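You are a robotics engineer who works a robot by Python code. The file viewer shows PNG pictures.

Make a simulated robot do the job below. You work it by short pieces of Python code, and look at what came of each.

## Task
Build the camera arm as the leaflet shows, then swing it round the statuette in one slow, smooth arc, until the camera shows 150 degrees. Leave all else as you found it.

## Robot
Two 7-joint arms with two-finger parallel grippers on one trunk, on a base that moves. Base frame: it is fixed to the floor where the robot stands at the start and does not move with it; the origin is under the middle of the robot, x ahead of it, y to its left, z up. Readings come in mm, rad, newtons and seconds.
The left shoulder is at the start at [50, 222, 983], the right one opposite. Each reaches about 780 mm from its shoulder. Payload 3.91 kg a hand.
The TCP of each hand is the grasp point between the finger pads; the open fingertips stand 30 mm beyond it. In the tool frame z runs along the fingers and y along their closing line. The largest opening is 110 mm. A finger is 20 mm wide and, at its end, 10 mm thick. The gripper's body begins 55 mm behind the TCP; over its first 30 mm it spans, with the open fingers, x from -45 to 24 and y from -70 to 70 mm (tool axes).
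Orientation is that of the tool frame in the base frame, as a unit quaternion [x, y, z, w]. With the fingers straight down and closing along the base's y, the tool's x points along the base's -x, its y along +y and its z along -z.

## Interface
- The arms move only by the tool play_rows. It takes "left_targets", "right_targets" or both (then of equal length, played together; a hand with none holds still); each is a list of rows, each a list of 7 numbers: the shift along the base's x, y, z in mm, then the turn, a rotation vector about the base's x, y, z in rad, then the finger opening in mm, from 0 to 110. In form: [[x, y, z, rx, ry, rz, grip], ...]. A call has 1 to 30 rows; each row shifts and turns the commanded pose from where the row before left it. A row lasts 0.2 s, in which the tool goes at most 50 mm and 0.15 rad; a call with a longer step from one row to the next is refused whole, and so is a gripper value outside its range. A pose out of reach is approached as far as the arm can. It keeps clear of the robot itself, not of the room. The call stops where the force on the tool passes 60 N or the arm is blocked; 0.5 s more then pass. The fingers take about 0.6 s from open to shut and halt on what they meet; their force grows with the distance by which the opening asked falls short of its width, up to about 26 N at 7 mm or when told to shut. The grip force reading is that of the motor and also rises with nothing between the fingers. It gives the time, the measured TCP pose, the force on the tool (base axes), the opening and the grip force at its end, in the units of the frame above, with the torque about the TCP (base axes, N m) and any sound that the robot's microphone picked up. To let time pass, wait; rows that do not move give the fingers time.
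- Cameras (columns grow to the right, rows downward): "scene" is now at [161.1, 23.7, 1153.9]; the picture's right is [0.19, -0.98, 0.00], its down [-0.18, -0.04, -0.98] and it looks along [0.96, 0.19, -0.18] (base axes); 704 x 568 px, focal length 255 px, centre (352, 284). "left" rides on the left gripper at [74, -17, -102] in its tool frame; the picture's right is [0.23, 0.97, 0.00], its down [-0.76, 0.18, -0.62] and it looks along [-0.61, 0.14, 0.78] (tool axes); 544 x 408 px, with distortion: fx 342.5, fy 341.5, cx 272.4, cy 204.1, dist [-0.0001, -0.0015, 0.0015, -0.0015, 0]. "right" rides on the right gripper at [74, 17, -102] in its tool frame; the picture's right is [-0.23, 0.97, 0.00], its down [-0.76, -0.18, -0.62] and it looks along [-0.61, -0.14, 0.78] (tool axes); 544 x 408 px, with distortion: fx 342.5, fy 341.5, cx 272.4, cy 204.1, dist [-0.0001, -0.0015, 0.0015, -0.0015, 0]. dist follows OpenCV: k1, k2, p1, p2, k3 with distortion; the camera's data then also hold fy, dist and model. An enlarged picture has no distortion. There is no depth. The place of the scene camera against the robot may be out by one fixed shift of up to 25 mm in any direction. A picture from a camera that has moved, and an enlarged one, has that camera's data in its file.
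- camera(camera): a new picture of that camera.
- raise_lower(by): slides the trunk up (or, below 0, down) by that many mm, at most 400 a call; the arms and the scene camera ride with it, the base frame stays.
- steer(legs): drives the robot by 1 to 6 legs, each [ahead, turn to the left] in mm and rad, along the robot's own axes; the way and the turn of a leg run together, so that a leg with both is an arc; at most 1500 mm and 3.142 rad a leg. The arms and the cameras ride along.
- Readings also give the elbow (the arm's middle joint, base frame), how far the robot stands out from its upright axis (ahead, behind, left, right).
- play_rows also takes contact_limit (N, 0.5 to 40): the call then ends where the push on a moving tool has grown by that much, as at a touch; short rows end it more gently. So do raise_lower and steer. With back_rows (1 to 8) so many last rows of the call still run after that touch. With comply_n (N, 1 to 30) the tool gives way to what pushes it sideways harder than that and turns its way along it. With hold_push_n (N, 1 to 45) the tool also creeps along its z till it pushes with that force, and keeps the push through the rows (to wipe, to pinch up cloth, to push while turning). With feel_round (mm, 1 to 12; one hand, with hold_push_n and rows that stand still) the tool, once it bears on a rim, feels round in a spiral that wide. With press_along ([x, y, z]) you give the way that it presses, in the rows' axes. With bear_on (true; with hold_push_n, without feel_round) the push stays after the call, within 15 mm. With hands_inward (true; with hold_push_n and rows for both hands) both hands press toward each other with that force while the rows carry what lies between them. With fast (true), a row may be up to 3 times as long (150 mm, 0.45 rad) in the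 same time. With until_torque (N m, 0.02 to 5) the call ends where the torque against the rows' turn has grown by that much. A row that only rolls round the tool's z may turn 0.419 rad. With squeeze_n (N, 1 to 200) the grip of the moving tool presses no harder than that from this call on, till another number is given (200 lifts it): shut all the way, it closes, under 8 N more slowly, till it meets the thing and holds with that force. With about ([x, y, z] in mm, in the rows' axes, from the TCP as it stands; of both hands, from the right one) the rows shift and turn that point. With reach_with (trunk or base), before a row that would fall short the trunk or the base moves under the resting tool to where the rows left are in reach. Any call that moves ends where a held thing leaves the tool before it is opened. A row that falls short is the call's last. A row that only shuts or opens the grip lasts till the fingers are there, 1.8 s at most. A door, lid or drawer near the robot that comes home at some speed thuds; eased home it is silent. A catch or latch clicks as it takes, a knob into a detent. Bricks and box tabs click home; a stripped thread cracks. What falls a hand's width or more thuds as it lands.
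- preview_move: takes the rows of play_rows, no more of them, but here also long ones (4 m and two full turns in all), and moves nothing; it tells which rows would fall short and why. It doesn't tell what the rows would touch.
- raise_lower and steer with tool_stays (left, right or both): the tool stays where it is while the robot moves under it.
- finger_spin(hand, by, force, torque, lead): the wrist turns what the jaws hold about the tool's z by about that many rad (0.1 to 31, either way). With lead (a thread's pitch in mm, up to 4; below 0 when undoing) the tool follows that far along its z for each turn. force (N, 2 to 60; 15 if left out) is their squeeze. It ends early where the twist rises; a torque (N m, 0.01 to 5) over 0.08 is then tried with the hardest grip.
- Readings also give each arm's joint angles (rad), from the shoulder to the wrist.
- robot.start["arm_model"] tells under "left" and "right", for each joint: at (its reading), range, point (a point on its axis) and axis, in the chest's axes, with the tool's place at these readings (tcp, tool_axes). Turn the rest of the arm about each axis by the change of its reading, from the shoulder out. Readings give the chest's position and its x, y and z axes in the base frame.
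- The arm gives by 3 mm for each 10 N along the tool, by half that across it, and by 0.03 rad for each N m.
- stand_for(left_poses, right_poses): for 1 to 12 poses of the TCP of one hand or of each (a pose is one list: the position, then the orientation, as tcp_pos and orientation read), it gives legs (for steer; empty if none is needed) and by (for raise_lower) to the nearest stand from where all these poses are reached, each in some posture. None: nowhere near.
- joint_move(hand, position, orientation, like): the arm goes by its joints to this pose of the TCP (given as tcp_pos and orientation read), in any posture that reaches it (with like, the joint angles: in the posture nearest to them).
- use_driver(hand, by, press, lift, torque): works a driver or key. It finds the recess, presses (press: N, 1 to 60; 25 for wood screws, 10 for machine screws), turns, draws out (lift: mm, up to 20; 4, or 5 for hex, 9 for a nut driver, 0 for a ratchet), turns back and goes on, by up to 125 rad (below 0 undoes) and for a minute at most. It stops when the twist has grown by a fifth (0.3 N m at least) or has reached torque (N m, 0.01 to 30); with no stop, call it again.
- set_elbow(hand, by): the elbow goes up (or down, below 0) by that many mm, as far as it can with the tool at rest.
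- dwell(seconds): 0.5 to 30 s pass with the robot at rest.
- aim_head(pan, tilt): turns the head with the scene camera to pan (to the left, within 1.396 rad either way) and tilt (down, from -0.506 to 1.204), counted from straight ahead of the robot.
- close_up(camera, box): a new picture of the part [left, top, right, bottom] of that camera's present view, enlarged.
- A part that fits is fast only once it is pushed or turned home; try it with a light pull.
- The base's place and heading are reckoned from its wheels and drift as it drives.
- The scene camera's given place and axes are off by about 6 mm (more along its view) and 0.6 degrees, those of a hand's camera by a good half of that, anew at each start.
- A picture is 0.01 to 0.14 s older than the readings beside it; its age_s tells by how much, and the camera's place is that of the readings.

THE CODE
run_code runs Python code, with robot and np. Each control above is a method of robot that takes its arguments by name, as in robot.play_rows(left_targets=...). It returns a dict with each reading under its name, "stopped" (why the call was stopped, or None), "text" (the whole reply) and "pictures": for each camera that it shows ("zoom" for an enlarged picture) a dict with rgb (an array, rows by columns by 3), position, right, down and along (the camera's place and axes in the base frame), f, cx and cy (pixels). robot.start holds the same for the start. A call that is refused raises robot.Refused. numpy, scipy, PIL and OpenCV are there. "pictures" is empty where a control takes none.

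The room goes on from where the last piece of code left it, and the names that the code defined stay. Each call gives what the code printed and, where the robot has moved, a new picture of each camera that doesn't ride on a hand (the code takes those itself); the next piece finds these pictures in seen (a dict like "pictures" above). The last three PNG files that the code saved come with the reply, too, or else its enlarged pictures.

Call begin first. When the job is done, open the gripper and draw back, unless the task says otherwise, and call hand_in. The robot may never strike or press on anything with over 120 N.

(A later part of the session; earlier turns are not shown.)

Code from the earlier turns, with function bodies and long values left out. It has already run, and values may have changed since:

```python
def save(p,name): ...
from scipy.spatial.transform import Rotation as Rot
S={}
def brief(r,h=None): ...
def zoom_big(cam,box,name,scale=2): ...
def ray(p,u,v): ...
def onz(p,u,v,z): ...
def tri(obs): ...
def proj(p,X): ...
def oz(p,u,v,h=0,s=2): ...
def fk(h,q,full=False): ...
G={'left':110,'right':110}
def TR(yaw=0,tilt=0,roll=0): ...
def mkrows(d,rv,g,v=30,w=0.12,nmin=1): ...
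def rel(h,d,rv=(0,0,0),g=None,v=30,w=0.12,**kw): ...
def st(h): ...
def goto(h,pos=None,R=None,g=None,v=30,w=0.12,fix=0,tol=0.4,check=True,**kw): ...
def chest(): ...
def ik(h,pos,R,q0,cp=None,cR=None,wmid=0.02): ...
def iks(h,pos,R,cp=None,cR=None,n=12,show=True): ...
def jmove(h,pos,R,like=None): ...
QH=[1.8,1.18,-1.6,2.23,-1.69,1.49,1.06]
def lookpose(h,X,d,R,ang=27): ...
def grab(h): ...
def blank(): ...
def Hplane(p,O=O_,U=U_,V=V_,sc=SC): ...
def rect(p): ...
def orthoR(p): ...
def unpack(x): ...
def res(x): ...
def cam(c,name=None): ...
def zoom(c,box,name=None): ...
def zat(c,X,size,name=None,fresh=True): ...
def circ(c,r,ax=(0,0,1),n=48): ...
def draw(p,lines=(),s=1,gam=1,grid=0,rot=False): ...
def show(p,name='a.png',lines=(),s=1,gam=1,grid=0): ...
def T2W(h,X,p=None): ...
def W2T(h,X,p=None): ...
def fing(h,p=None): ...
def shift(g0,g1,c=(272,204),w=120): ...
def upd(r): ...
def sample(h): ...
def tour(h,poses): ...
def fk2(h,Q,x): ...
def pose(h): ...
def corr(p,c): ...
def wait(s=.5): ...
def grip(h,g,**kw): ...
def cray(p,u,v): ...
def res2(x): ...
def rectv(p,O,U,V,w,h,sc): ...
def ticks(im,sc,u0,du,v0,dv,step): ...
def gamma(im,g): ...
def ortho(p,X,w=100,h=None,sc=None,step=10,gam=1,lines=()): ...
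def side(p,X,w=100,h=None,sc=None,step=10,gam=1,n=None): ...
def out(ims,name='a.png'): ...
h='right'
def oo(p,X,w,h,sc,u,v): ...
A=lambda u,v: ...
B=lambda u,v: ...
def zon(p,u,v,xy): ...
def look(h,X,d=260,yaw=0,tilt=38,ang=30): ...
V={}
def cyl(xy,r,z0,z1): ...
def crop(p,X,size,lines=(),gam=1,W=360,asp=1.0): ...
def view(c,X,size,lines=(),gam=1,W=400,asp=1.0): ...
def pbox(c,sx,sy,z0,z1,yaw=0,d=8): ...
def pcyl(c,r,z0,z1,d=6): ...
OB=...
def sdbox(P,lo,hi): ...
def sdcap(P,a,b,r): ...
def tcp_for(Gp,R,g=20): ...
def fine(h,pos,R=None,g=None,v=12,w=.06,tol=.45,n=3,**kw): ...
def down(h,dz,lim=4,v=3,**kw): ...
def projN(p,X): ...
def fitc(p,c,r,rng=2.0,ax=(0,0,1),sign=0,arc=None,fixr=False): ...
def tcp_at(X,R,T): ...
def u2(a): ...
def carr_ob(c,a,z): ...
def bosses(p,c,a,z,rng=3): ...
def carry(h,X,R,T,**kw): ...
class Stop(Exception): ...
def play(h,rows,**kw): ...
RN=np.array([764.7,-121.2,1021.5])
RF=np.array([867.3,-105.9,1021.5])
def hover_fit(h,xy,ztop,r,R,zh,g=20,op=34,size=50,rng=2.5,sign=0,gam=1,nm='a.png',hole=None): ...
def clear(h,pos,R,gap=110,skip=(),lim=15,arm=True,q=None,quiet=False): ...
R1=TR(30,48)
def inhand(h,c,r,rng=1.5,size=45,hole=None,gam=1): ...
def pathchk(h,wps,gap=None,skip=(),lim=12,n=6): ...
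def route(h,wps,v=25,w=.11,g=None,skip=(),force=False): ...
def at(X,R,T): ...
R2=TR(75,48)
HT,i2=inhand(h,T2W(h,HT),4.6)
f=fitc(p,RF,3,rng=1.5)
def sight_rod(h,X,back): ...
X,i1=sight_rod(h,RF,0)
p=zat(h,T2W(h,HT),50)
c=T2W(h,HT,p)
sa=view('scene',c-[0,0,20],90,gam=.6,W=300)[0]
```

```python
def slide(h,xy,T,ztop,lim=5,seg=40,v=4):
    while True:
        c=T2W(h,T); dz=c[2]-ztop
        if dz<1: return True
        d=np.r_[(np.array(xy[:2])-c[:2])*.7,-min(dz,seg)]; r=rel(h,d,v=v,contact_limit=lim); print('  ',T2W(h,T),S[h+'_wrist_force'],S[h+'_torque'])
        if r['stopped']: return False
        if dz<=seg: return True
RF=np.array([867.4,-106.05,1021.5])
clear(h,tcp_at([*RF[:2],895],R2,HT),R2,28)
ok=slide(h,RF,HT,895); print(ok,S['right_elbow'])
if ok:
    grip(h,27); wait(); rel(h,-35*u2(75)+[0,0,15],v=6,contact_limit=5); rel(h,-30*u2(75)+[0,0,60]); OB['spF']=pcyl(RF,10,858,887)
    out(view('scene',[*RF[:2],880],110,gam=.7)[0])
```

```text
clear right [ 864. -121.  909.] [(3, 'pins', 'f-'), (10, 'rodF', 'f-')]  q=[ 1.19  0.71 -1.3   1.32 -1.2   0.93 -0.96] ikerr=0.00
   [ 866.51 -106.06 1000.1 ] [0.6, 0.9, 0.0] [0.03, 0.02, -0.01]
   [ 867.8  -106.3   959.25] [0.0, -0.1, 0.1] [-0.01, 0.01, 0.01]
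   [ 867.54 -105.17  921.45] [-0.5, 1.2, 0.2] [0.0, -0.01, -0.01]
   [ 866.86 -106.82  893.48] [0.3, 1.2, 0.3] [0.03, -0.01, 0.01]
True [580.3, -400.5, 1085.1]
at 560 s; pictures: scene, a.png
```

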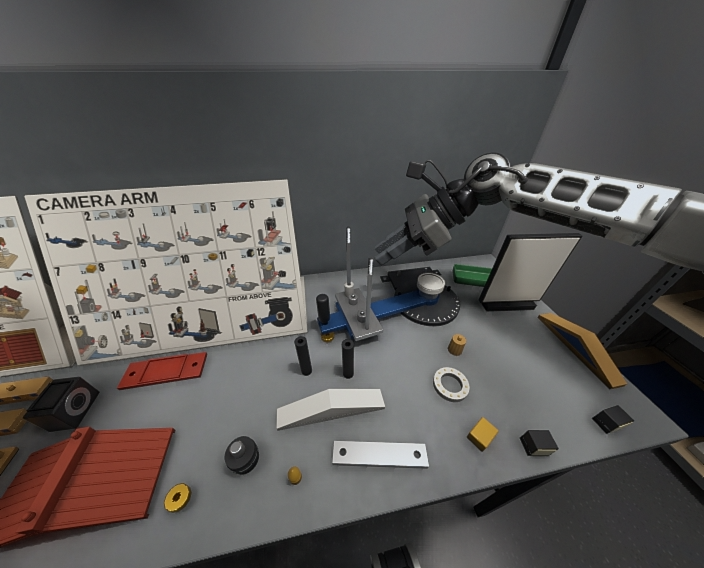

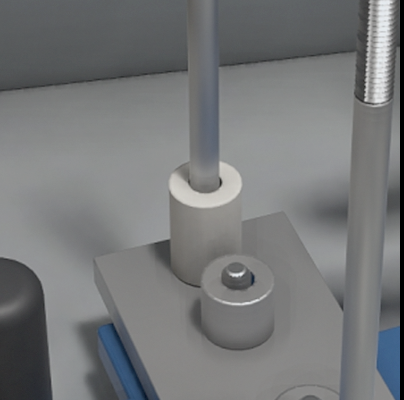

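```python
route(h,[(np.array([800,-260,1080]),TR(50,35)),(np.array([730,-300,1130]),TR(10,20))],g=60)
h='left'; OB['statue']=pcyl([705,738],20,820,940); OB['finial2']=pcyl([714,698],9,820,856); OB['leftparts']=pbox([610,760],170,200,820,868); OB['altar']=pbox([715,815],40,50,820,860)
R=TR(50,38); pos=lookpose(h,[730,720,840],290,R,30); route(h,[(pos,R)],g=110); wait(); print(S['left_joint angles'])
pl=zat(h,[725,715,840],200); out(ortho(pl,[725,715,849],170,150,4,gam=.8),'a.png')
upd(robot.aim_head(pan=1.1,tilt=0.6)); wait(); sl=zat('scene',[725,725,870],230,'b.png')
```

```text
[1.623, 1.67, -1.599, 1.393, -1.984, 1.058, 0.698]
at 570 s; pictures: scene, a.png, b.png
```

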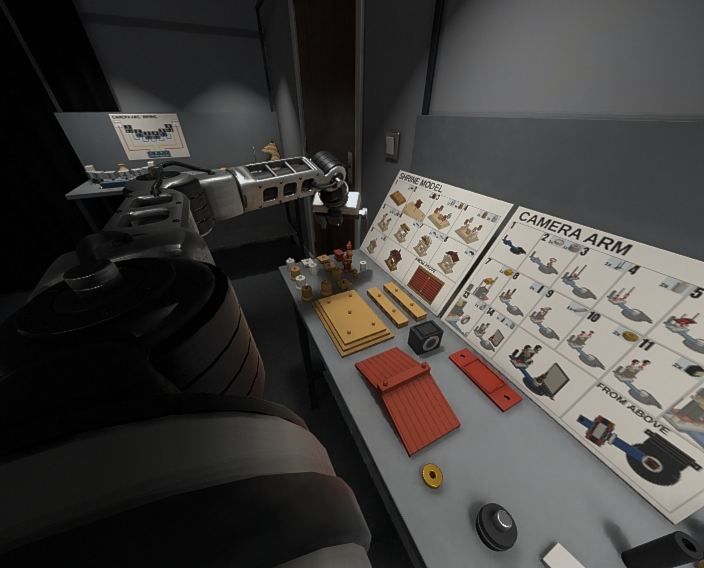

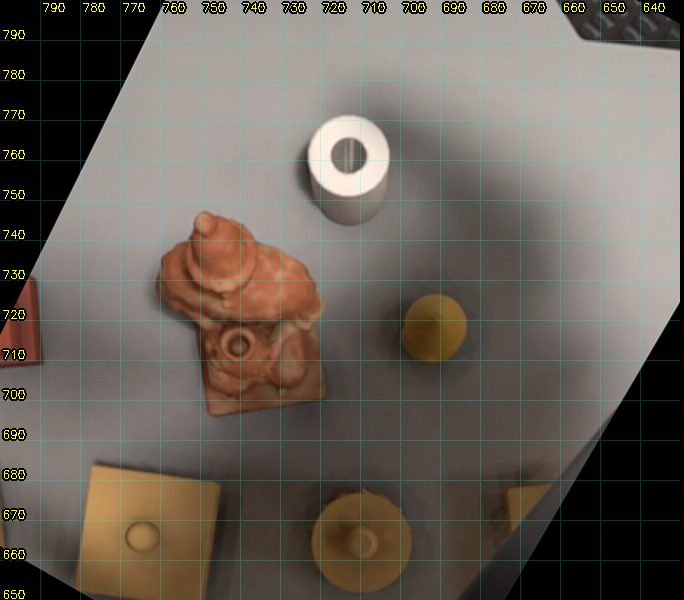

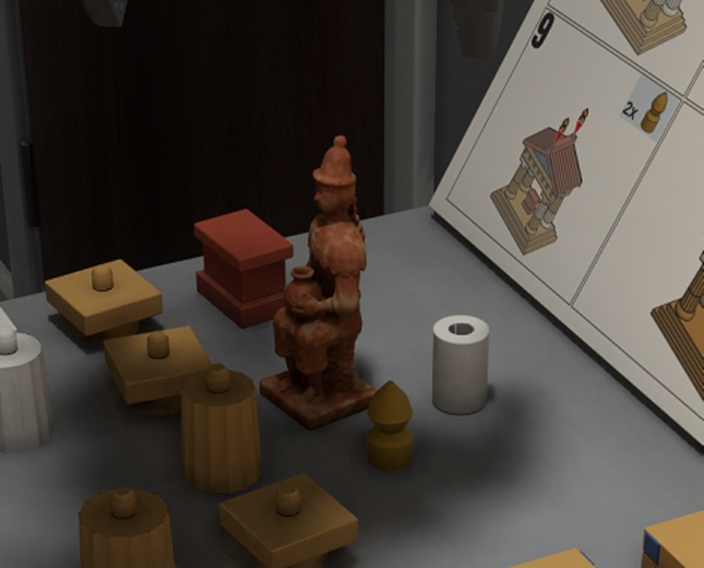

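```python
print(tri([(pl,*proj(pl,[744.5,749,849])),(sl,339,140)]))
OB['statue']=pcyl([717,736],20,820,922); OB['finial2']=pcyl([718,691],9,820,856)
for yaw in(65,80):
    R=TR(yaw,48); clear(h,tcp_for([761,713,849],R,20),R,34)
for yaw in(-10,-30,-50,-70):
    R=TR(yaw,48); clear(h,tcp_for([*RN[:2],893],R,20),R,28,q=QH)
```

```text
(array([724.65, 739.55, 921.77]), [1.18, 1.18])
clear left [755. 700. 862.] [(-1, 'statue', 'F-'), (1, 'finial2', 'F-'), (13, 'leftparts', 'body'), (15, 'table', 'f-')]  q=[ 1.11  1.31 -1.52  1.15 -2.45  0.85  1.49] ikerr=0.00
clear left [758. 698. 862.] [(-2, 'finial2', 'F-'), (0, 'statue', 'f-')]  q=[ 1.2   1.18 -1.6   1.01 -2.42  1.05  1.64] ikerr=0.00
clear left [ 750. -119.  906.] [(10, 'rodN', 'f+'), (12, 'pins', 'f-'), (14, 't2', 'motor')]  q=[ 1.44 -0.06 -1.82  1.67 -2.58  1.44  1.75] ikerr=0.00
clear left [ 752. -114.  906.] [(3, 't2', 'motor'), (8, 'pins', 'f-'), (10, 'rodN', 'f-')]  q=[ 1.45  0.11 -1.83  1.78 -2.61  1.13  1.49] ikerr=0.00
clear left [ 755. -110.  906.] [(3, 'pins', 'f-'), (3, 't2', 'motor'), (10, 'rodN', 'f-')]  q=[ 1.22  0.28 -1.56  1.78 -2.5   0.92  0.84] ikerr=0.00
clear left [ 760. -107.  906.] [(2, 'pins', 'f-'), (6, 'handle', 'body'), (10, 'rodN', 'f+')]  q=[ 1.09  0.31 -1.35  1.67 -2.08  0.83  0.08] ikerr=0.00
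at 570 s; pictures: none, as the robot has not moved
```

```python
print(onz(sl,310,422,825),onz(sl,262,380,825),onz(sl,375,394,825),onz(sl,390,455,820),tri([(pl,*proj(pl,[718,690.5,849])),(sl,391,383)]))
OB['statue']=np.vstack([pbox([722,737],28,38,820,895),pcyl([724,739],8,895,923)]); OB['finial2']=np.vstack([pcyl([716.5,691.5],8.5,820,846),pcyl([716.5,691.5],3,846,854)])
for yaw in(85,92,100):
    R=TR(yaw,48); clear(h,tcp_for([761,713,851],R,20),R,29)
```

```text
[701.76 721.21 825.  ] [699.   755.32 825.  ] [731.11 727.55 825.  ] [720.51 695.83 820.  ] (array([717.64, 690.68, 852.92]), [0.3, 0.3])
clear left [760. 698. 864.] [(0, 'statue', 'f-'), (8, 'finial2', 'F-')]  q=[ 1.29  1.13 -1.71  0.94 -2.35  1.1   1.69] ikerr=0.00
clear left [762. 698. 864.] [(0, 'statue', 'f-'), (8, 'finial2', 'F-')]  q=[ 1.31  1.04 -1.76  0.81 -2.29  1.15  1.73] ikerr=0.00
clear left [764. 698. 864.] [(-1, 'statue', 'f-'), (11, 'finial2', 'F-'), (11, 'leaf', 'body')]  q=[ 1.32  0.92 -1.8   0.6  -2.2   1.2   1.74] ikerr=0.00
at 570 s; pictures: none, as the robot has not moved
```

```python
R1=TR(80,48); clear(h,tcp_for([761,713,848],R1,24),R1,27)
route(h,[(tcp_for([761,700,990],R1,24),R1)],g=27); 
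c=hover_fit(h,[761,713],849,10,R1,935,g=24,op=27,hole=4.6,nm=None); print(S['left_joint angles'])
p=zat(h,[745,715,860],110); sl=zat('scene',[740,715,890],200); out([draw(p,gam=.8),draw(sl,gam=.7)])
```

```text
clear left [758. 695. 864.] [(1, 'statue', 'f-'), (7, 'finial2', 'F-')]  q=[ 1.21  1.19 -1.6   1.03 -2.42  1.07  1.65] ikerr=0.00
  fit (array([759.81, 714.38, 849.  ]), np.float64(10.028590075123176), 0.8833333333333333)
  hole (array([759.84, 714.31, 849.  ]), np.float64(4.5424337087655395), 0.7583333333333333)
[1.435, 1.283, -1.634, 1.164, -2.388, 1.22, 1.52]
at 574 s; pictures: scene, a.png
```

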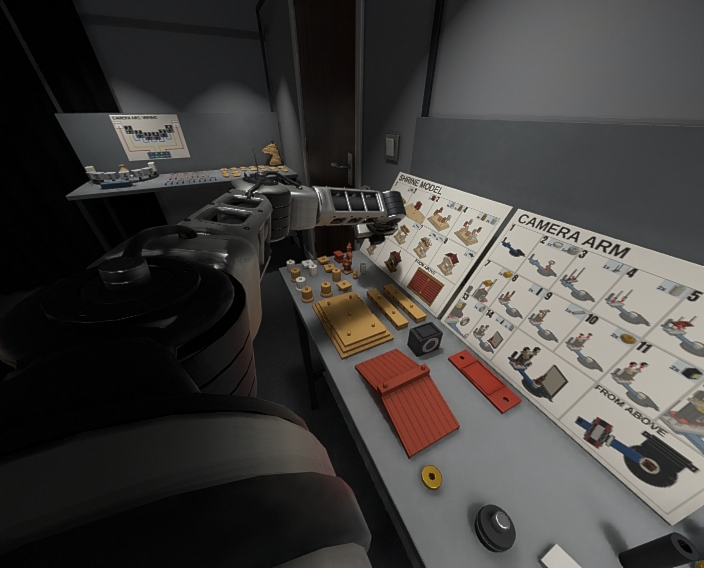

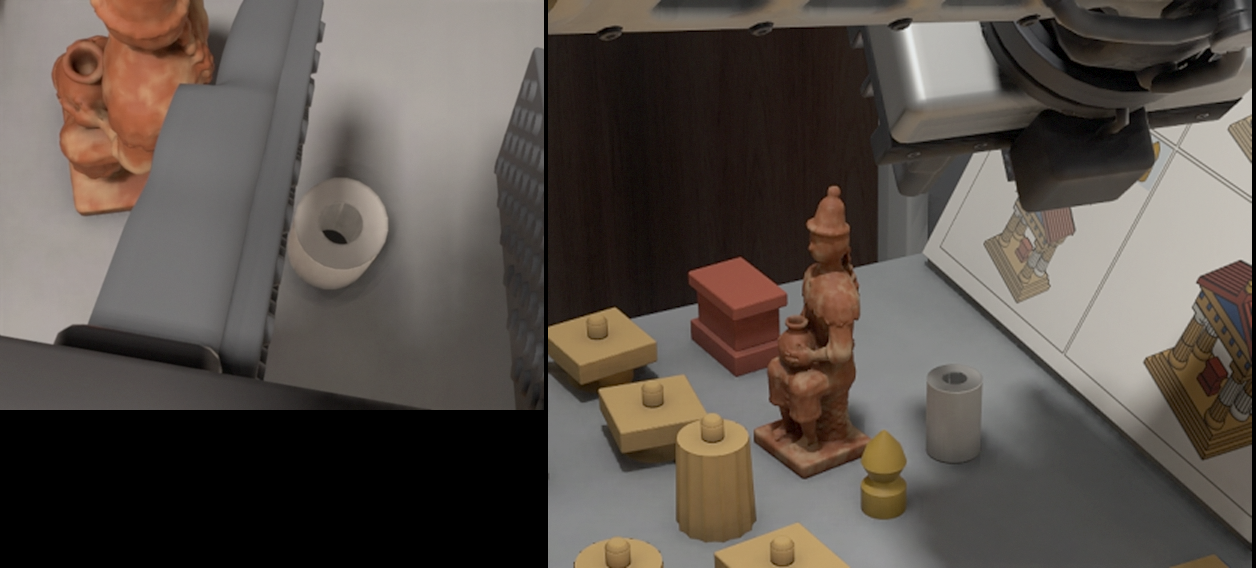

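```python
b=-22*u2(80)
print(fine(h,tcp_for([*c[:2],872],R1,24)+b,R1,v=10,n=1,contact_limit=4)); print(fine(h,tcp_for([*c[:2],848],R1,24)+b,R1,v=6,n=2,contact_limit=4))
p=zat(h,[*c[:2],849],70); c=fitc(p,c,4.55,rng=1.5)[0]; print(c,W2T(h,c,p))
print(fine(h,tcp_for([*c[:2],848],R1,23),R1,v=4,n=2,contact_limit=3)); 
grip(h,0,squeeze_n=15); wait(); st(h)
HT,i1=inhand(h,[*c[:2],849],4.55)
rel(h,[0,0,6],v=3); rel(h,-25*u2(80)+[0,0,15],v=8); rel(h,[-10,-40,110],v=20); wait()
HT,i2=inhand(h,T2W(h,HT),4.55); out([i1,i2,view('scene',[725,715,865],140,W=300,gam=.7)[0]])
```

```text
(array([-0.55,  1.24,  2.34]), array([-0.1 ,  0.07,  0.08]))
(array([ 0.75,  0.5 , -0.82]), array([ 0.13, -0.15,  0.2 ]))
[760.63 714.13 849.  ] [15.19  1.24 40.92]
(array([-0.68, -0.33,  0.38]), array([-0.04,  0.06, -0.27]))
left: p=[758.46 697.36 863.31] F=[0.1, 0.0, -0.1] T=[0.03, -0.02, 0.0] gap=18.6 gf=14.8 t=583.7
  fit (array([761.61, 713.6 , 849.  ]), np.float64(4.63037095947181), 0.975) [ 0.64  0.14 21.99]
  fit (array([745.2 , 649.14, 980.08]), np.float64(4.57994798677091), 0.9666666666666667) [ 0.69  0.15 21.95]
at 588 s; pictures: scene, a.png
```

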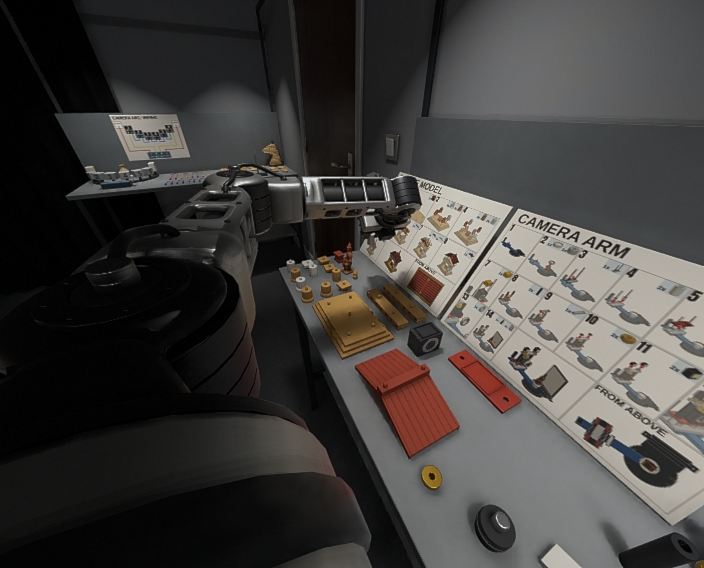

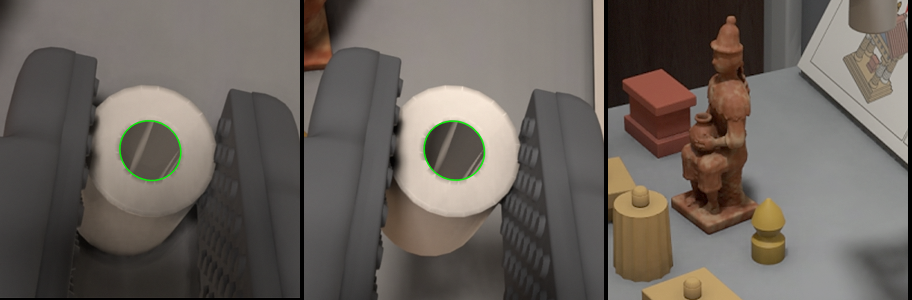

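```python
goto('right',[700,-390,1130],TR(0,15)); upd(robot.aim_head(pan=-0.1,tilt=0.7))
R2=TR(-10,48)
route(h,[at([800,450,1060],TR(35,48),HT),at([810,150,1070],TR(0,48),HT),at(RN+[0,0,29+14]-36*u2(-10),R2,HT)],v=25)
print(fine(h,tcp_at(RN+[0,0,29+4]-36*u2(-10),R2,HT),R2,n=1)); print(S['left_joint angles'])
HT,i2=inhand(h,T2W(h,HT),4.55); X,i1=sight_rod(h,RN,0); out([i1,i2])
```

```text
goto err right [-0.97  1.38 -2.74] [-0.46  0.07 -0.12]
  goto err left [-1.81  2.82 -3.28] [ 0.19 -0.14 -0.05]
  goto err left [-3.15 -3.41  3.29] [-0.04  0.24 -0.18]
(array([0.55, 0.73, 0.83]), array([-0.06,  0.08, -0.13]))
[1.665, -0.045, -1.475, 1.852, -2.292, 1.731, 1.634]
  fit (array([ 728.51, -115.78, 1053.69]), np.float64(4.553874221180373), 1.0) [ 0.85  0.11 21.68]
  rod (array([ 766.09, -120.87, 1021.5 ]), np.float64(3.0980499081592887), 0.7916666666666666)
at 600 s; pictures: scene, a.png
```

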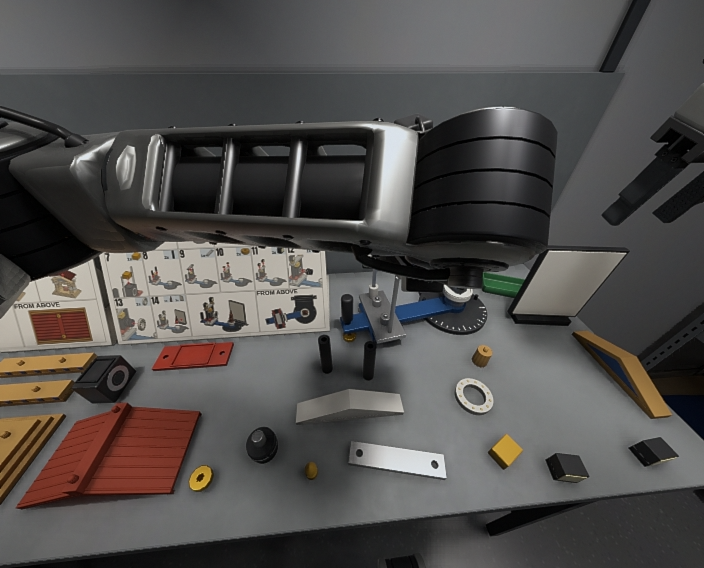

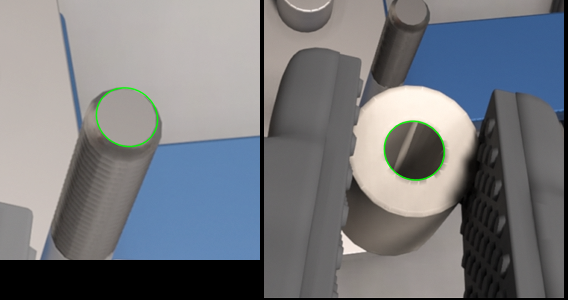

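```python
X=np.array([765.6,-120.9,1021.5]); print(fine(h,tcp_at(X+[0,0,29+3],R2,HT),R2,v=8,tol=.35,n=4))
r=down(h,14,lim=3,v=1); wait(); st(h); print(T2W(h,HT))
if not r['stopped']:
    clear(h,tcp_at([*RN[:2],893],R2,HT),R2,28)
    ok=slide(h,(X+RN)/2,HT,893); print(ok,S['left_elbow'])
    if ok:
        grip(h,27); wait(); rel(h,-30*u2(-10)+[0,0,25],v=6,contact_limit=5); rel(h,[0,0,60]); OB['spN']=pcyl(RN,10,858,887)
        route(h,[(np.array([740,60,1010]),TR(-10,35)),(np.array([740,230,1010]),TR(0,25))],g=80)
        out(view('scene',[816,-113,880],150,gam=.7,W=500)[0])
```

```text
(array([-0.  , -0.2 , -0.32]), array([-0.11, -0.07, -0.04]))
  went down 14.4 of 14.0 [-0.9, -0.4, 0.3] [0.0, -0.03, 0.0]
left: p=[ 748.5  -118.39 1053.25] F=[0.3, 0.8, 0.0] T=[0.02, -0.03, -0.01] gap=18.6 gf=15.4 t=607.4
[ 764.91 -121.37 1039.37]
clear left [ 748. -118.  907.] [(10, 'rodN', 'f+'), (13, 'pins', 'f-'), (15, 't2', 'motor')]  q=[ 1.48 -0.08 -1.86  1.67 -2.55  1.42  1.79] ikerr=0.00
STOP left stopped in row 8 (left hand): the force on the tool changed by as much as was asked; the commanded pose now lies on the row's line, as far along as th
   [ 766.2  -121.52 1021.96] [0.2, 0.9, 0.1] [0.01, -0.03, -0.01]
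False [648.1, 189.3, 1156.6]
at 609 s; pictures: scene
```

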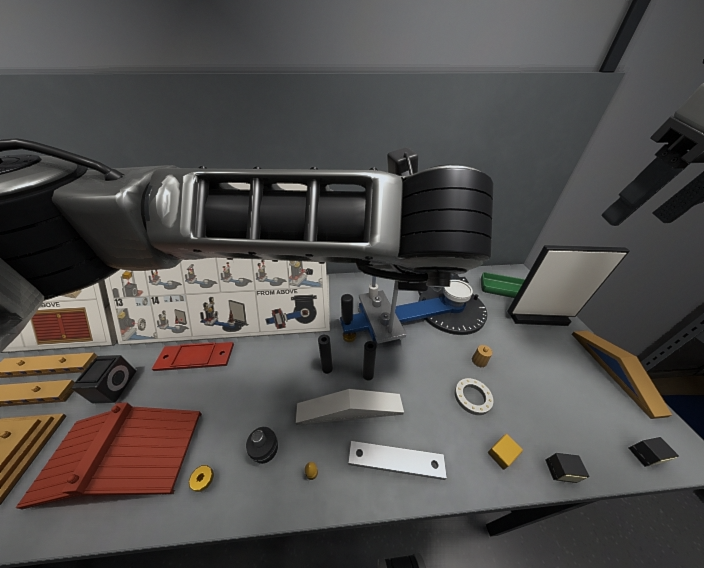

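```python
c=T2W(h,HT); p=zat(h,c,40); c=T2W(h,HT,p); f1=fitc(p,c,4.55,rng=.6); f2=fitc(p,[*c[:2],1021.5],3,rng=1); print(f1,f2)
out(crop(p,c,26,[circ(f1[0],f1[1]),circ(f2[0],f2[1])],W=320,gam=.7)[0])
```

```text
(array([ 765.97, -122.04, 1021.69]), np.float64(4.5662873072454415), 1.0) (array([ 765.45, -121.66, 1021.5 ]), np.float64(3.3241977640709264), 0.48333333333333334)
at 609 s; pictures: a.png
```

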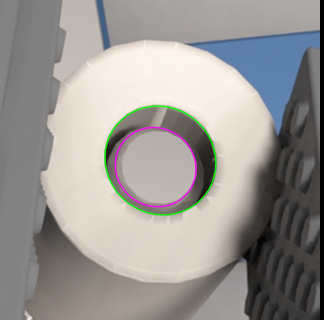

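```python
rel(h,[-.9,.5,1]); r=down(h,10,lim=4,v=1); print(T2W(h,HT))
if not r['stopped']:
    ok=slide(h,[765,-121.3],HT,893); print(ok,S['left_elbow'])
    if ok:
        grip(h,27); wait(); rel(h,-30*u2(-10)+[0,0,25],v=6,contact_limit=5); rel(h,[0,0,60]); OB['spN']=pcyl(RN,10,858,887)
        route(h,[(np.array([760,60,1010]),TR(-10,35)),(np.array([760,230,1010]),TR(0,25))],g=80)
        out(view('scene',[816,-113,880],150,gam=.7,W=500)[0])
```

```text
STOP left stopped in row 5 (left hand): the force on the tool changed by as much as was asked; the commanded pose now lies on the row's line, as far along as th
  went down 1.7 of 10.0 [-0.1, -0.1, 0.8] [0.01, 0.03, 0.0]
[ 764.39 -120.65 1021.27]
at 611 s; pictures: scene
```

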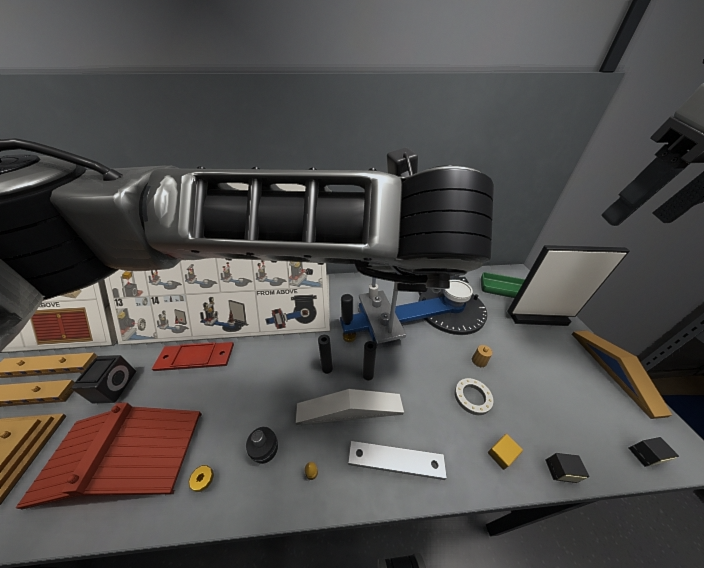

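```python
def peek(h,HT,r=4.55):
    c=T2W(h,HT); p=zat(h,c,40); c=T2W(h,HT,p); f1=fitc(p,c,r,rng=.6); f2=fitc(p,[*c[:2],1021.],3,rng=1.3); print(f1,f2)
    return crop(p,c,26,[circ(f1[0],f1[1]),circ(f2[0],f2[1])],W=320,gam=.7)[0]
i1=peek(h,HT)
route('right',[(np.array([735,-300,1075]),TR(70,60))]); wait()
p=zat('right',[765,-121,1003],80); out([i1,side(p,[765,-121,1003],50,70,6,step=5,gam=.7)]); print(p['position'])
```

```text
(array([ 764.04, -120.94, 1021.04]), np.float64(4.527759621884156), 0.9333333333333333) (array([ 764.06, -120.94, 1021.  ]), np.float64(4.529375477389958), 0.9416666666666667)
[ 732.41 -351.66 1185.07]
at 615 s; pictures: scene, a.png
```

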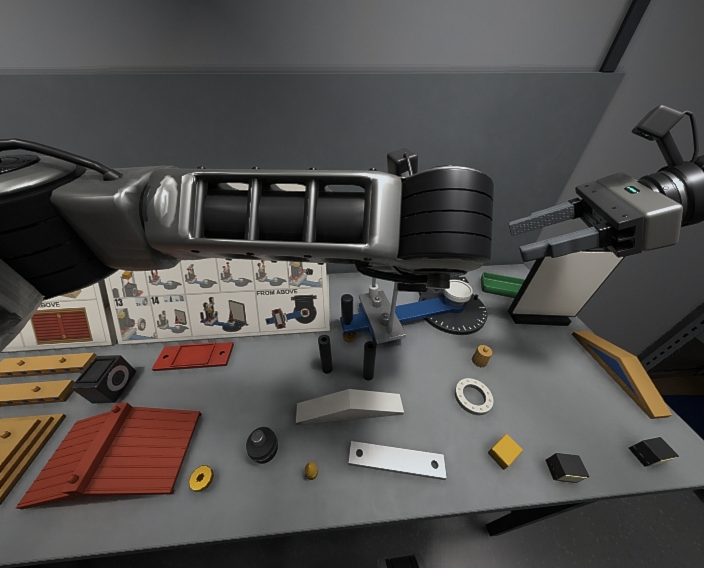

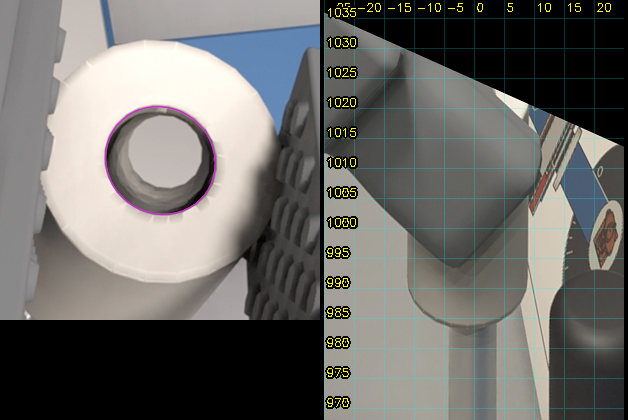

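```python
route('right',[(np.array([700,-390,1130]),TR(0,15))])
z0=pose(h)[0][2]; rows=[[0,0,-.4,0,0,0,0]]*3+[[.15,-.08,-.15,0,0,0,0]]*6+[[0,0,0,0,0,0,0]]*2
r=play(h,rows); st(h); print(T2W(h,HT))
r=down(h,8,lim=4,v=1); print(T2W(h,HT)); blank()
```

```text
left: p=[ 748.79 -118.08 1032.35] F=[1.1, -0.2, 0.2] T=[0.0, -0.04, -0.04] gap=18.6 gf=15.4 t=620.2
[ 765.19 -121.03 1018.44]
  went down 6.2 of 8.0 [-0.1, 0.8, 0.0] [-0.02, 0.0, 0.01]
[ 765.24 -120.63 1012.24]
at 622 s; pictures: scene, n.png
```

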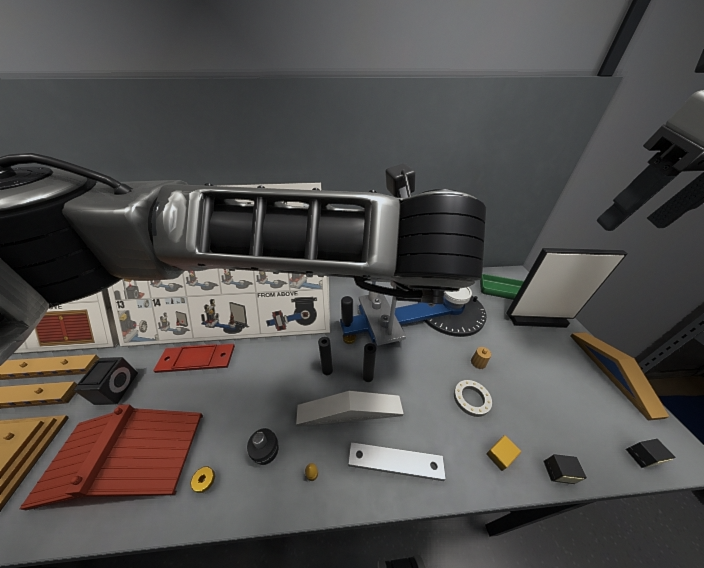

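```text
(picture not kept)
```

```python
RN=np.array([765,-121.1,1021.5])
ok=slide(h,RN,HT,892); print(ok,S['left_elbow'])
if ok:
    grip(h,27); wait(); rel(h,-30*u2(-10)+[0,0,25],v=6,contact_limit=5); rel(h,[0,0,60]); OB['spN']=pcyl(RN,10,858,887)
    route(h,[(np.array([770,60,1010]),TR(-10,35))],g=110)
    R=TR(-10,28); route(h,[(lookpose(h,[745,305,835],330,R,30),R)]); wait()
    p=zat(h,[745,305,840],270); V['red']=p
    out([view('scene',[816,-113,880],150,gam=.7,W=400)[0],ortho(p,[745,305,830],240,140,3.3,gam=.7)])
```

```text
[ 765.43 -121.26  971.54] [0.4, -0.2, -0.1] [-0.01, 0.0, -0.01]
   [ 765.25 -120.85  931.33] [-0.6, 1.5, -0.6] [-0.02, -0.05, 0.01]
   [ 764.   -120.02  893.5 ] [1.3, -1.0, 0.7] [-0.08, -0.05, -0.01]
True [643.8, 189.4, 1093.6]
  path {'rodN': (7, 'f+')}
at 639 s; pictures: scene, a.png
```

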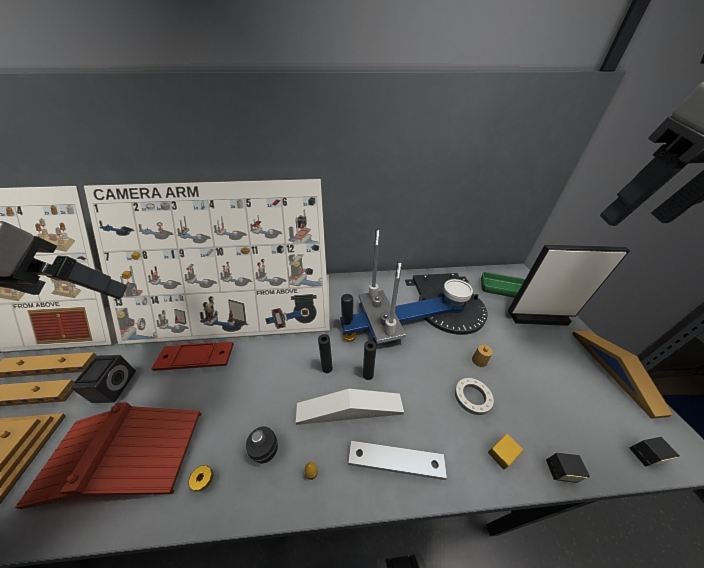

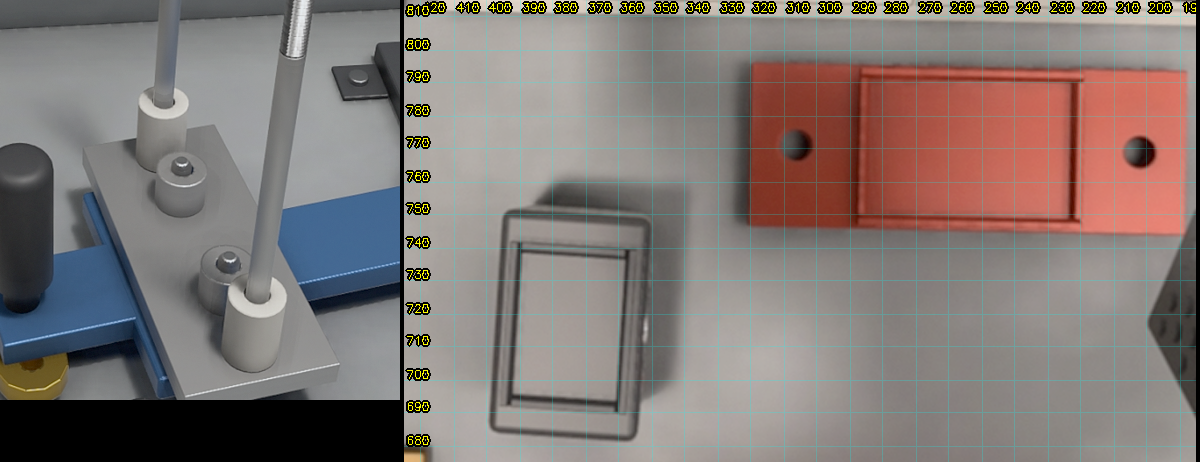

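```python
def holes(p,c,a,z,half=52.2,r=4.6,rng=1.5):
    b=[fitc(p,np.array([*c[:2],z])+s*half*u2(a),r,rng=rng) for s in(1,-1)]; d=b[0][0]-b[1][0]
    print('  holes',[(x[0],round(x[1],2),round(x[2],2)) for x in b],'spacing %.2f'%np.linalg.norm(d)); return (b[0][0]+b[1][0])/2,np.degrees(np.arctan2(d[1],d[0])),b
c,a,b=holes(V['red'],[770.3,254],88.9,829); print(c,a)
OB['red']=pbox(c,132,49,820,831,a); OB['camera']=pbox([716,372],58,38,820,882,-4)
R1=TR(a,0); clear(h,[*c[:2],852],R1,54,skip=['red'])
route(h,[(np.array([*c[:2],1000]),TR(40,0)),(np.array([*c[:2],930]),R1)],g=54); fine(h,[*c[:2],880],R1,n=2); print(S['left_joint angles'])
p=zat(h,[*c[:2],829],170); c,a,b=holes(p,c,a,829); print(c,a,W2T(h,c,p)); out([draw(p,[circ(x[0],x[1]) for x in b]),view('scene',[790,254,840],90,W=400,gam=.8)[0]])
```

```text
holes [(array([771.18, 306.21, 829.  ]), np.float64(4.55), 0.85), (array([769.04, 201.93, 829.  ]), np.float64(4.6), 0.89)] spacing 104.30
[770.11 254.07 829.  ] 88.82310661272193
clear left [770. 254. 852.] [(2, 'leaf', 'f+'), (2, 'table', 'f-')]  q=[ 1.37  0.87 -1.62  1.63 -1.72  1.37  2.33] ikerr=0.00
[1.356, 0.89, -1.51, 1.67, -1.721, 1.475, 2.332]
  holes [(array([770.07, 308.06, 829.  ]), np.float64(5.24), 0.66), (array([768.15, 203.69, 829.  ]), np.float64(4.55), 0.87)] spacing 104.39
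[769.11 255.88 829.  ] 88.94499326520871 [ 1.69 -0.12 50.97]
at 645 s; pictures: scene, a.png
```

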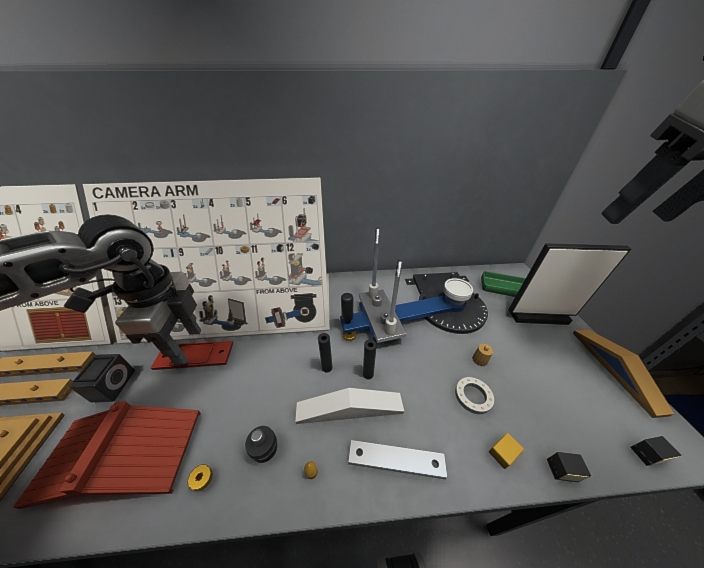

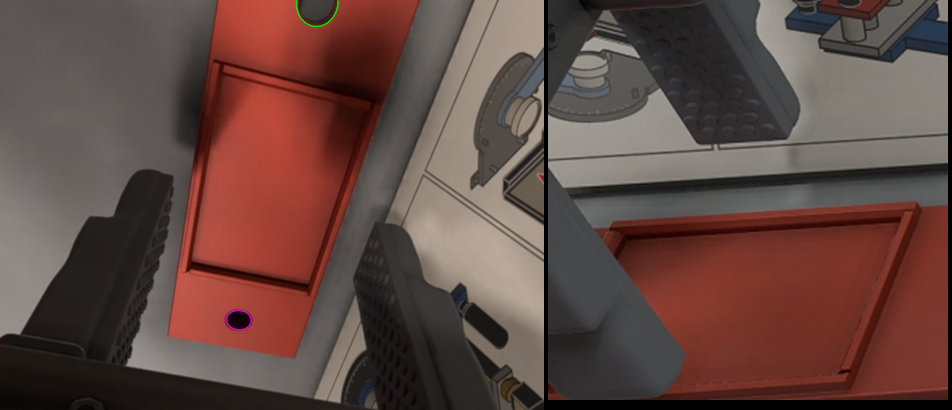

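```python
print(fine(h,[768.8,254.8,866],R1,v=5,n=2)); r=down(h,pose(h)[0][2]-853,lim=3,v=1); wait(); st(h)
if not r['stopped']:
    grip(h,0,squeeze_n=18); wait(); st(h); zg=pose(h)[0][2]; del OB['red']
    rel(h,[-4,0,10],v=3); rel(h,[-15,0,60],v=12); st(h)
    R3=TR(20,0); route(h,[(np.array([735,170,930]),TR(45,0)),(np.array([715,115,890]),R3)],v=15)
    fine(h,[715,115,zg+6],R3,n=1); r=down(h,9,lim=3,v=1); st(h)
    grip(h,66); rel(h,[0,0,20],v=8); rel(h,[0,0,90]); OB['red']=pbox([715,115],132,49,820,831,20)
    route(h,[(np.array([720,330,1030]),TR(10,10)),(np.array([690,470,1120]),TR(10,15))])
```

```text
(array([-0.59,  0.57,  1.03]), array([ 0.08, -0.17,  0.11]))
  went down 12.0 of 12.0 [0.3, 0.4, 1.5] [-0.02, 0.02, 0.01]
left: p=[769.86 254.75 853.09] F=[0.5, 0.0, -1.6] T=[0.0, -0.02, 0.0] gap=54.2 gf=0.0 t=650.5
left: p=[769.93 254.09 853.09] F=[0.5, 0.2, -1.0] T=[-0.03, 0.02, 0.01] gap=49.7 gf=15.6 t=652.1
left: p=[750.28 255.07 922.7 ] F=[-1.2, 0.4, -2.1] T=[0.0, -0.01, 0.02] gap=49.7 gf=16.2 t=654.8
  goto err left [2.72 3.22 0.97] [-0.12  0.25  0.26]
STOP left stopped in row 9 (left hand): the force on the tool changed by as much as was asked; the commanded pose now lies on the row's line, as far along as th
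  went down 8.9 of 9.0 [0.1, 0.3, 0.6] [0.04, -0.04, -0.01]
left: p=[716.15 116.99 852.66] F=[0.1, 0.3, 0.6] T=[0.04, -0.04, -0.01] gap=49.7 gf=15.9 t=661.8
  goto err left [5.46 1.26 2.76] [ 0.1  -0.11 -0.34]
at 669 s; pictures: scene
```

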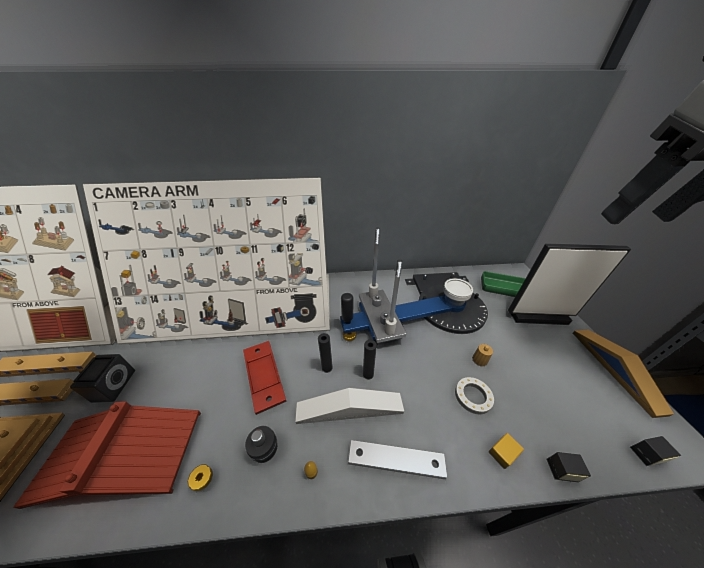

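```python
h='right'; R=TR(20,30)
route(h,[(np.array([700,-200,1120]),TR(15,15)),(np.array([700,30,1090]),R),(lookpose(h,[716,116,828],230,R,29),R)],g=90); wait()
pa=zat(h,[716,116,828],200); ca,a,ba=holes(pa,[716,116.5],20,828,rng=3); print(ca,a)
R1=TR(a,0); route(h,[(np.array([*ca[:2],930]),R1)],g=64); fine(h,[*(ca[:2]+12*u2(a)[:2]),885],R1,n=2)
pb=zat(h,[*ca[:2],828],190); cb,a2,bb=holes(pb,ca,a,828,rng=2); print(cb,a2)
for x,y in zip(ba,bb): print(tri([(pa,*proj(pa,x[0])),(pb,*proj(pb,y[0]))]))
out([draw(pa,[circ(x[0],x[1]) for x in ba]),draw(pb,[circ(x[0],x[1]) for x in bb])])
```

```text
goto err right [-0.5  -3.46  1.37] [-0.12  0.09 -0.2 ]
  holes [(array([766.17, 133.85, 828.  ]), np.float64(4.98), 0.99), (array([668.04,  98.28, 828.  ]), np.float64(4.82), 0.96)] spacing 104.38
[717.11 116.07 828.  ] 19.92429266286905
  holes [(array([766.87, 134.27, 828.  ]), np.float64(5.09), 0.94), (array([668.04,  98.64, 828.  ]), np.float64(4.65), 0.89)] spacing 105.06
[717.46 116.46 828.  ] 19.828029521411985
(array([766.5 , 134.28, 826.19]), [0.05, 0.05])
(array([667.92,  98.44, 827.76]), [0.16, 0.16])
at 679 s; pictures: scene, a.png
```

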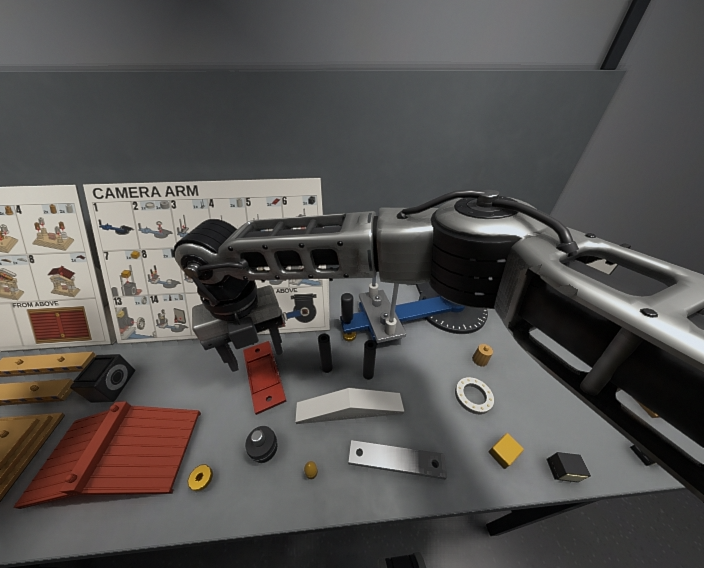

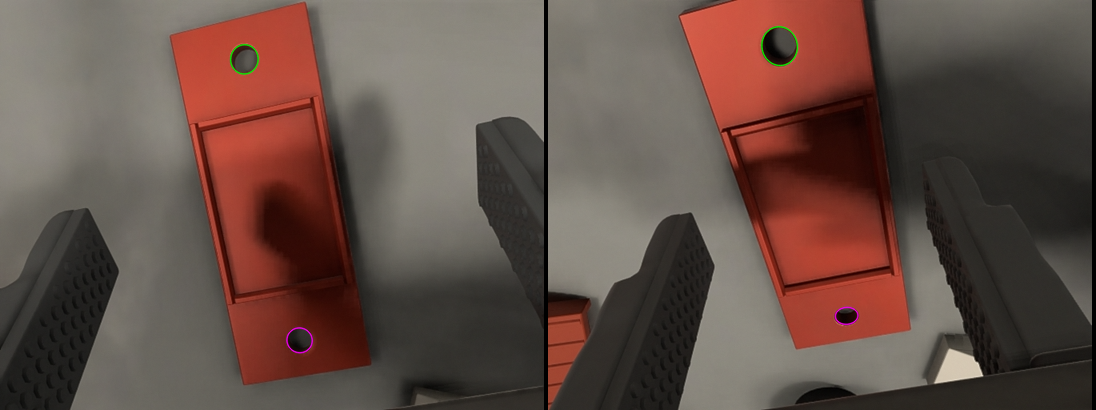

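```python
c=np.array([717.2,116.3,828]); R1=TR(19.88,0); tg=c+.8*u2(19.9)
print(fine(h,[*tg[:2],866],R1,v=5,n=2)); print(fine(h,[*tg[:2],852.6],R1,v=3,n=3,tol=.4,contact_limit=3))
grip(h,0,squeeze_n=20); wait(); st(h); del OB['red']
p=zat(h,c,190); c1,a1,b=holes(p,c,19.9,828,rng=1.5); PT=W2T(h,c1,p); HA=[W2T(h,x[0],p) for x in b]; print(PT,HA)
i1=draw(p,[circ(x[0],x[1]) for x in b])
rel(h,[0,0,15],v=4); R2=TR(8.5,0)
route(h,[at([715,105,1060],R1,PT),at([790,-40,1062],R2,PT),at([816.2,-75,1050],R2,PT)],v=20); fine(h,tcp_at([816.2-38*np.sin(np.radians(8.5)),-113.6+38,1034],R2,PT),R2,n=1)
p=cam(h); out([i1,draw(p,[circ(RN,3),circ(RF,3)])])
```

```text
(array([0.63, 0.04, 0.08]), array([ 0.01,  0.03, -0.  ]))
(array([ 0.4 , -0.24,  0.33]), array([ 0.02,  0.08, -0.01]))
right: p=[718.26 115.98 852.63] F=[0.0, -0.6, 0.5] T=[-0.11, 0.08, -0.02] gap=49.8 gf=18.1 t=685.7
  holes [(array([766.4 , 133.39, 828.  ]), np.float64(5.1), 0.97), (array([667.32,  97.69, 828.  ]), np.float64(4.56), 0.93)] spacing 105.31
[-1.41  0.06 24.75] [array([51.25,  0.13, 24.59]), array([-54.07,  -0.  ,  24.9 ])]
at 694 s; pictures: scene, a.png
```

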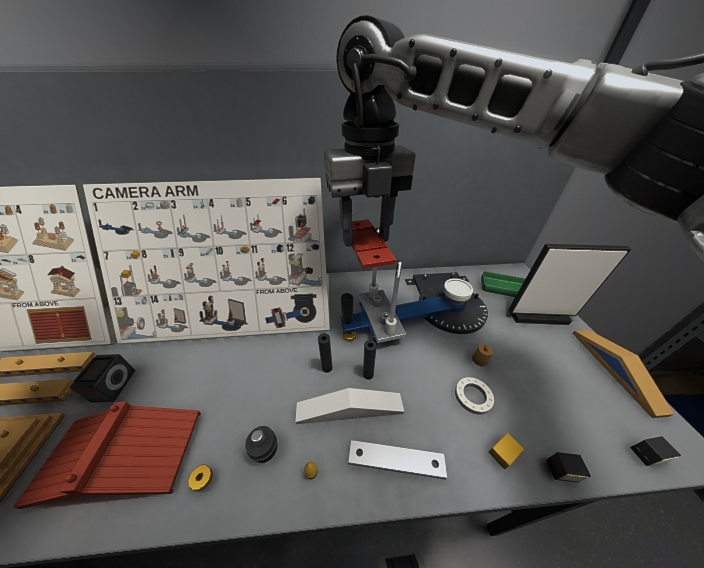

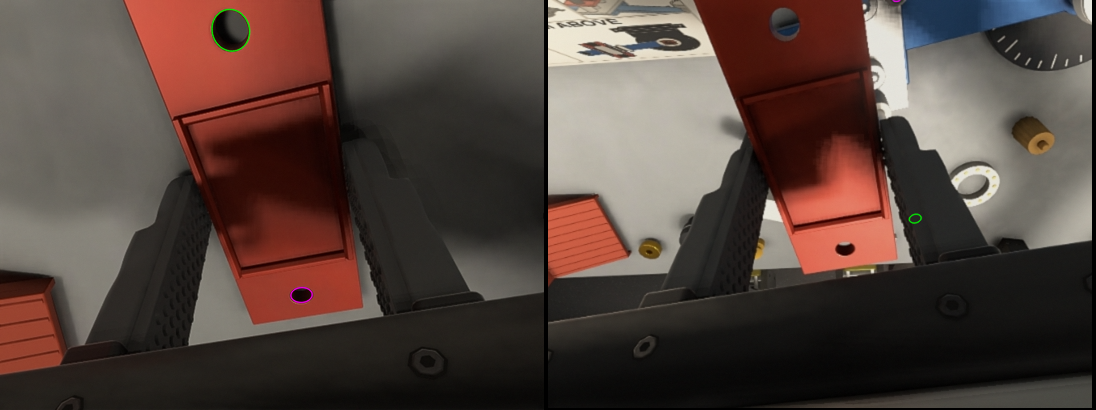

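```python
HN=np.array([-53.1,0,23.9]); HF=np.array([51.3,.13,23.7]); R2=TR(8.45,0)
print(fine(h,tcp_at(RN+[0,0,11],R2,HN),R2,v=8,n=4,tol=.35))
def two(h,HN,HF,r=4.7):
    ims=[]
    for T,X in((HF,RF),(HN,RN)):
        p=zat(h,T2W(h,T),45); ims.append(crop(p,T2W(h,T,p),24,[circ(T2W(h,T,p),r),circ(X,3)],W=260,gam=.6)[0])
    p=zat('scene',RN,60); ims.append(crop(p,T2W(h,HN,p),40,[circ(T2W(h,HN,p),r),circ(RN,3)],W=300,gam=.6)[0]); return ims
print(T2W(h,HN),T2W(h,HF)); out(two(h,HN,HF))
```

```text
(array([0.27, 0.19, 0.36]), array([0.02, 0.12, 0.25]))
[ 764.75 -121.06 1032.03] [ 868.1  -106.31 1032.45]
at 698 s; pictures: scene, a.png
```

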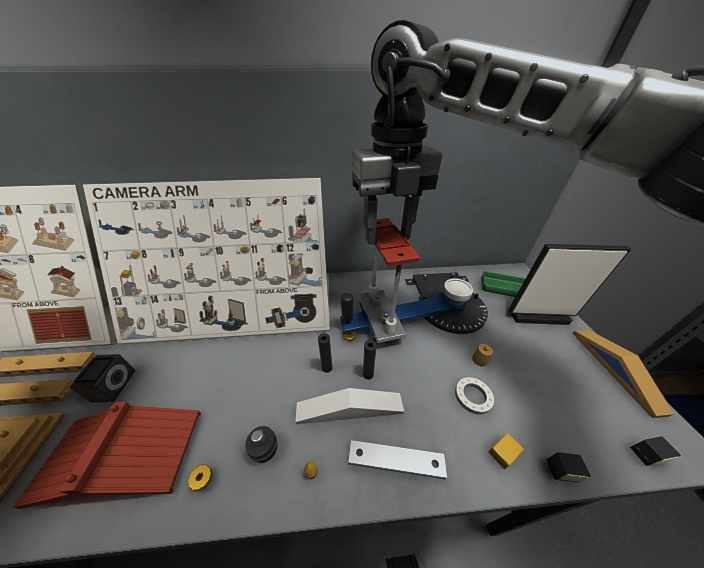

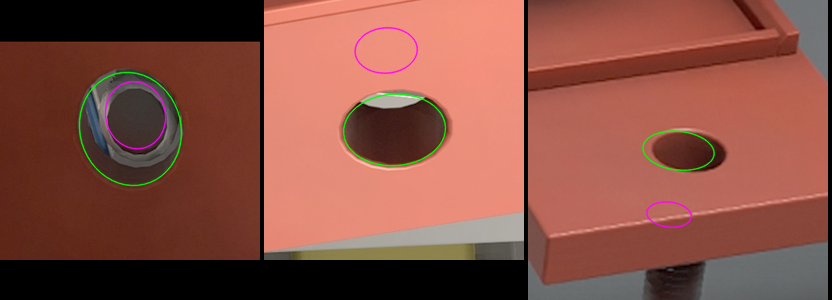

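```python
rel(h,[0,-.3,0]); r=down(h,11.5,lim=3,v=1); wait(); st(h); print(T2W(h,HN),T2W(h,HF)); out(two(h,HN,HF))
```

```text
went down 11.9 of 11.5 [-0.5, 0.5, -0.9] [0.0, 0.02, -0.02]
right: p=[ 817.72 -112.82 1044.48] F=[-0.4, -0.3, -1.0] T=[-0.02, -0.02, 0.0] gap=49.8 gf=17.4 t=701.4
[ 765.26 -120.46 1020.39] [ 868.59 -105.57 1020.97]
at 701 s; pictures: scene, a.png
```

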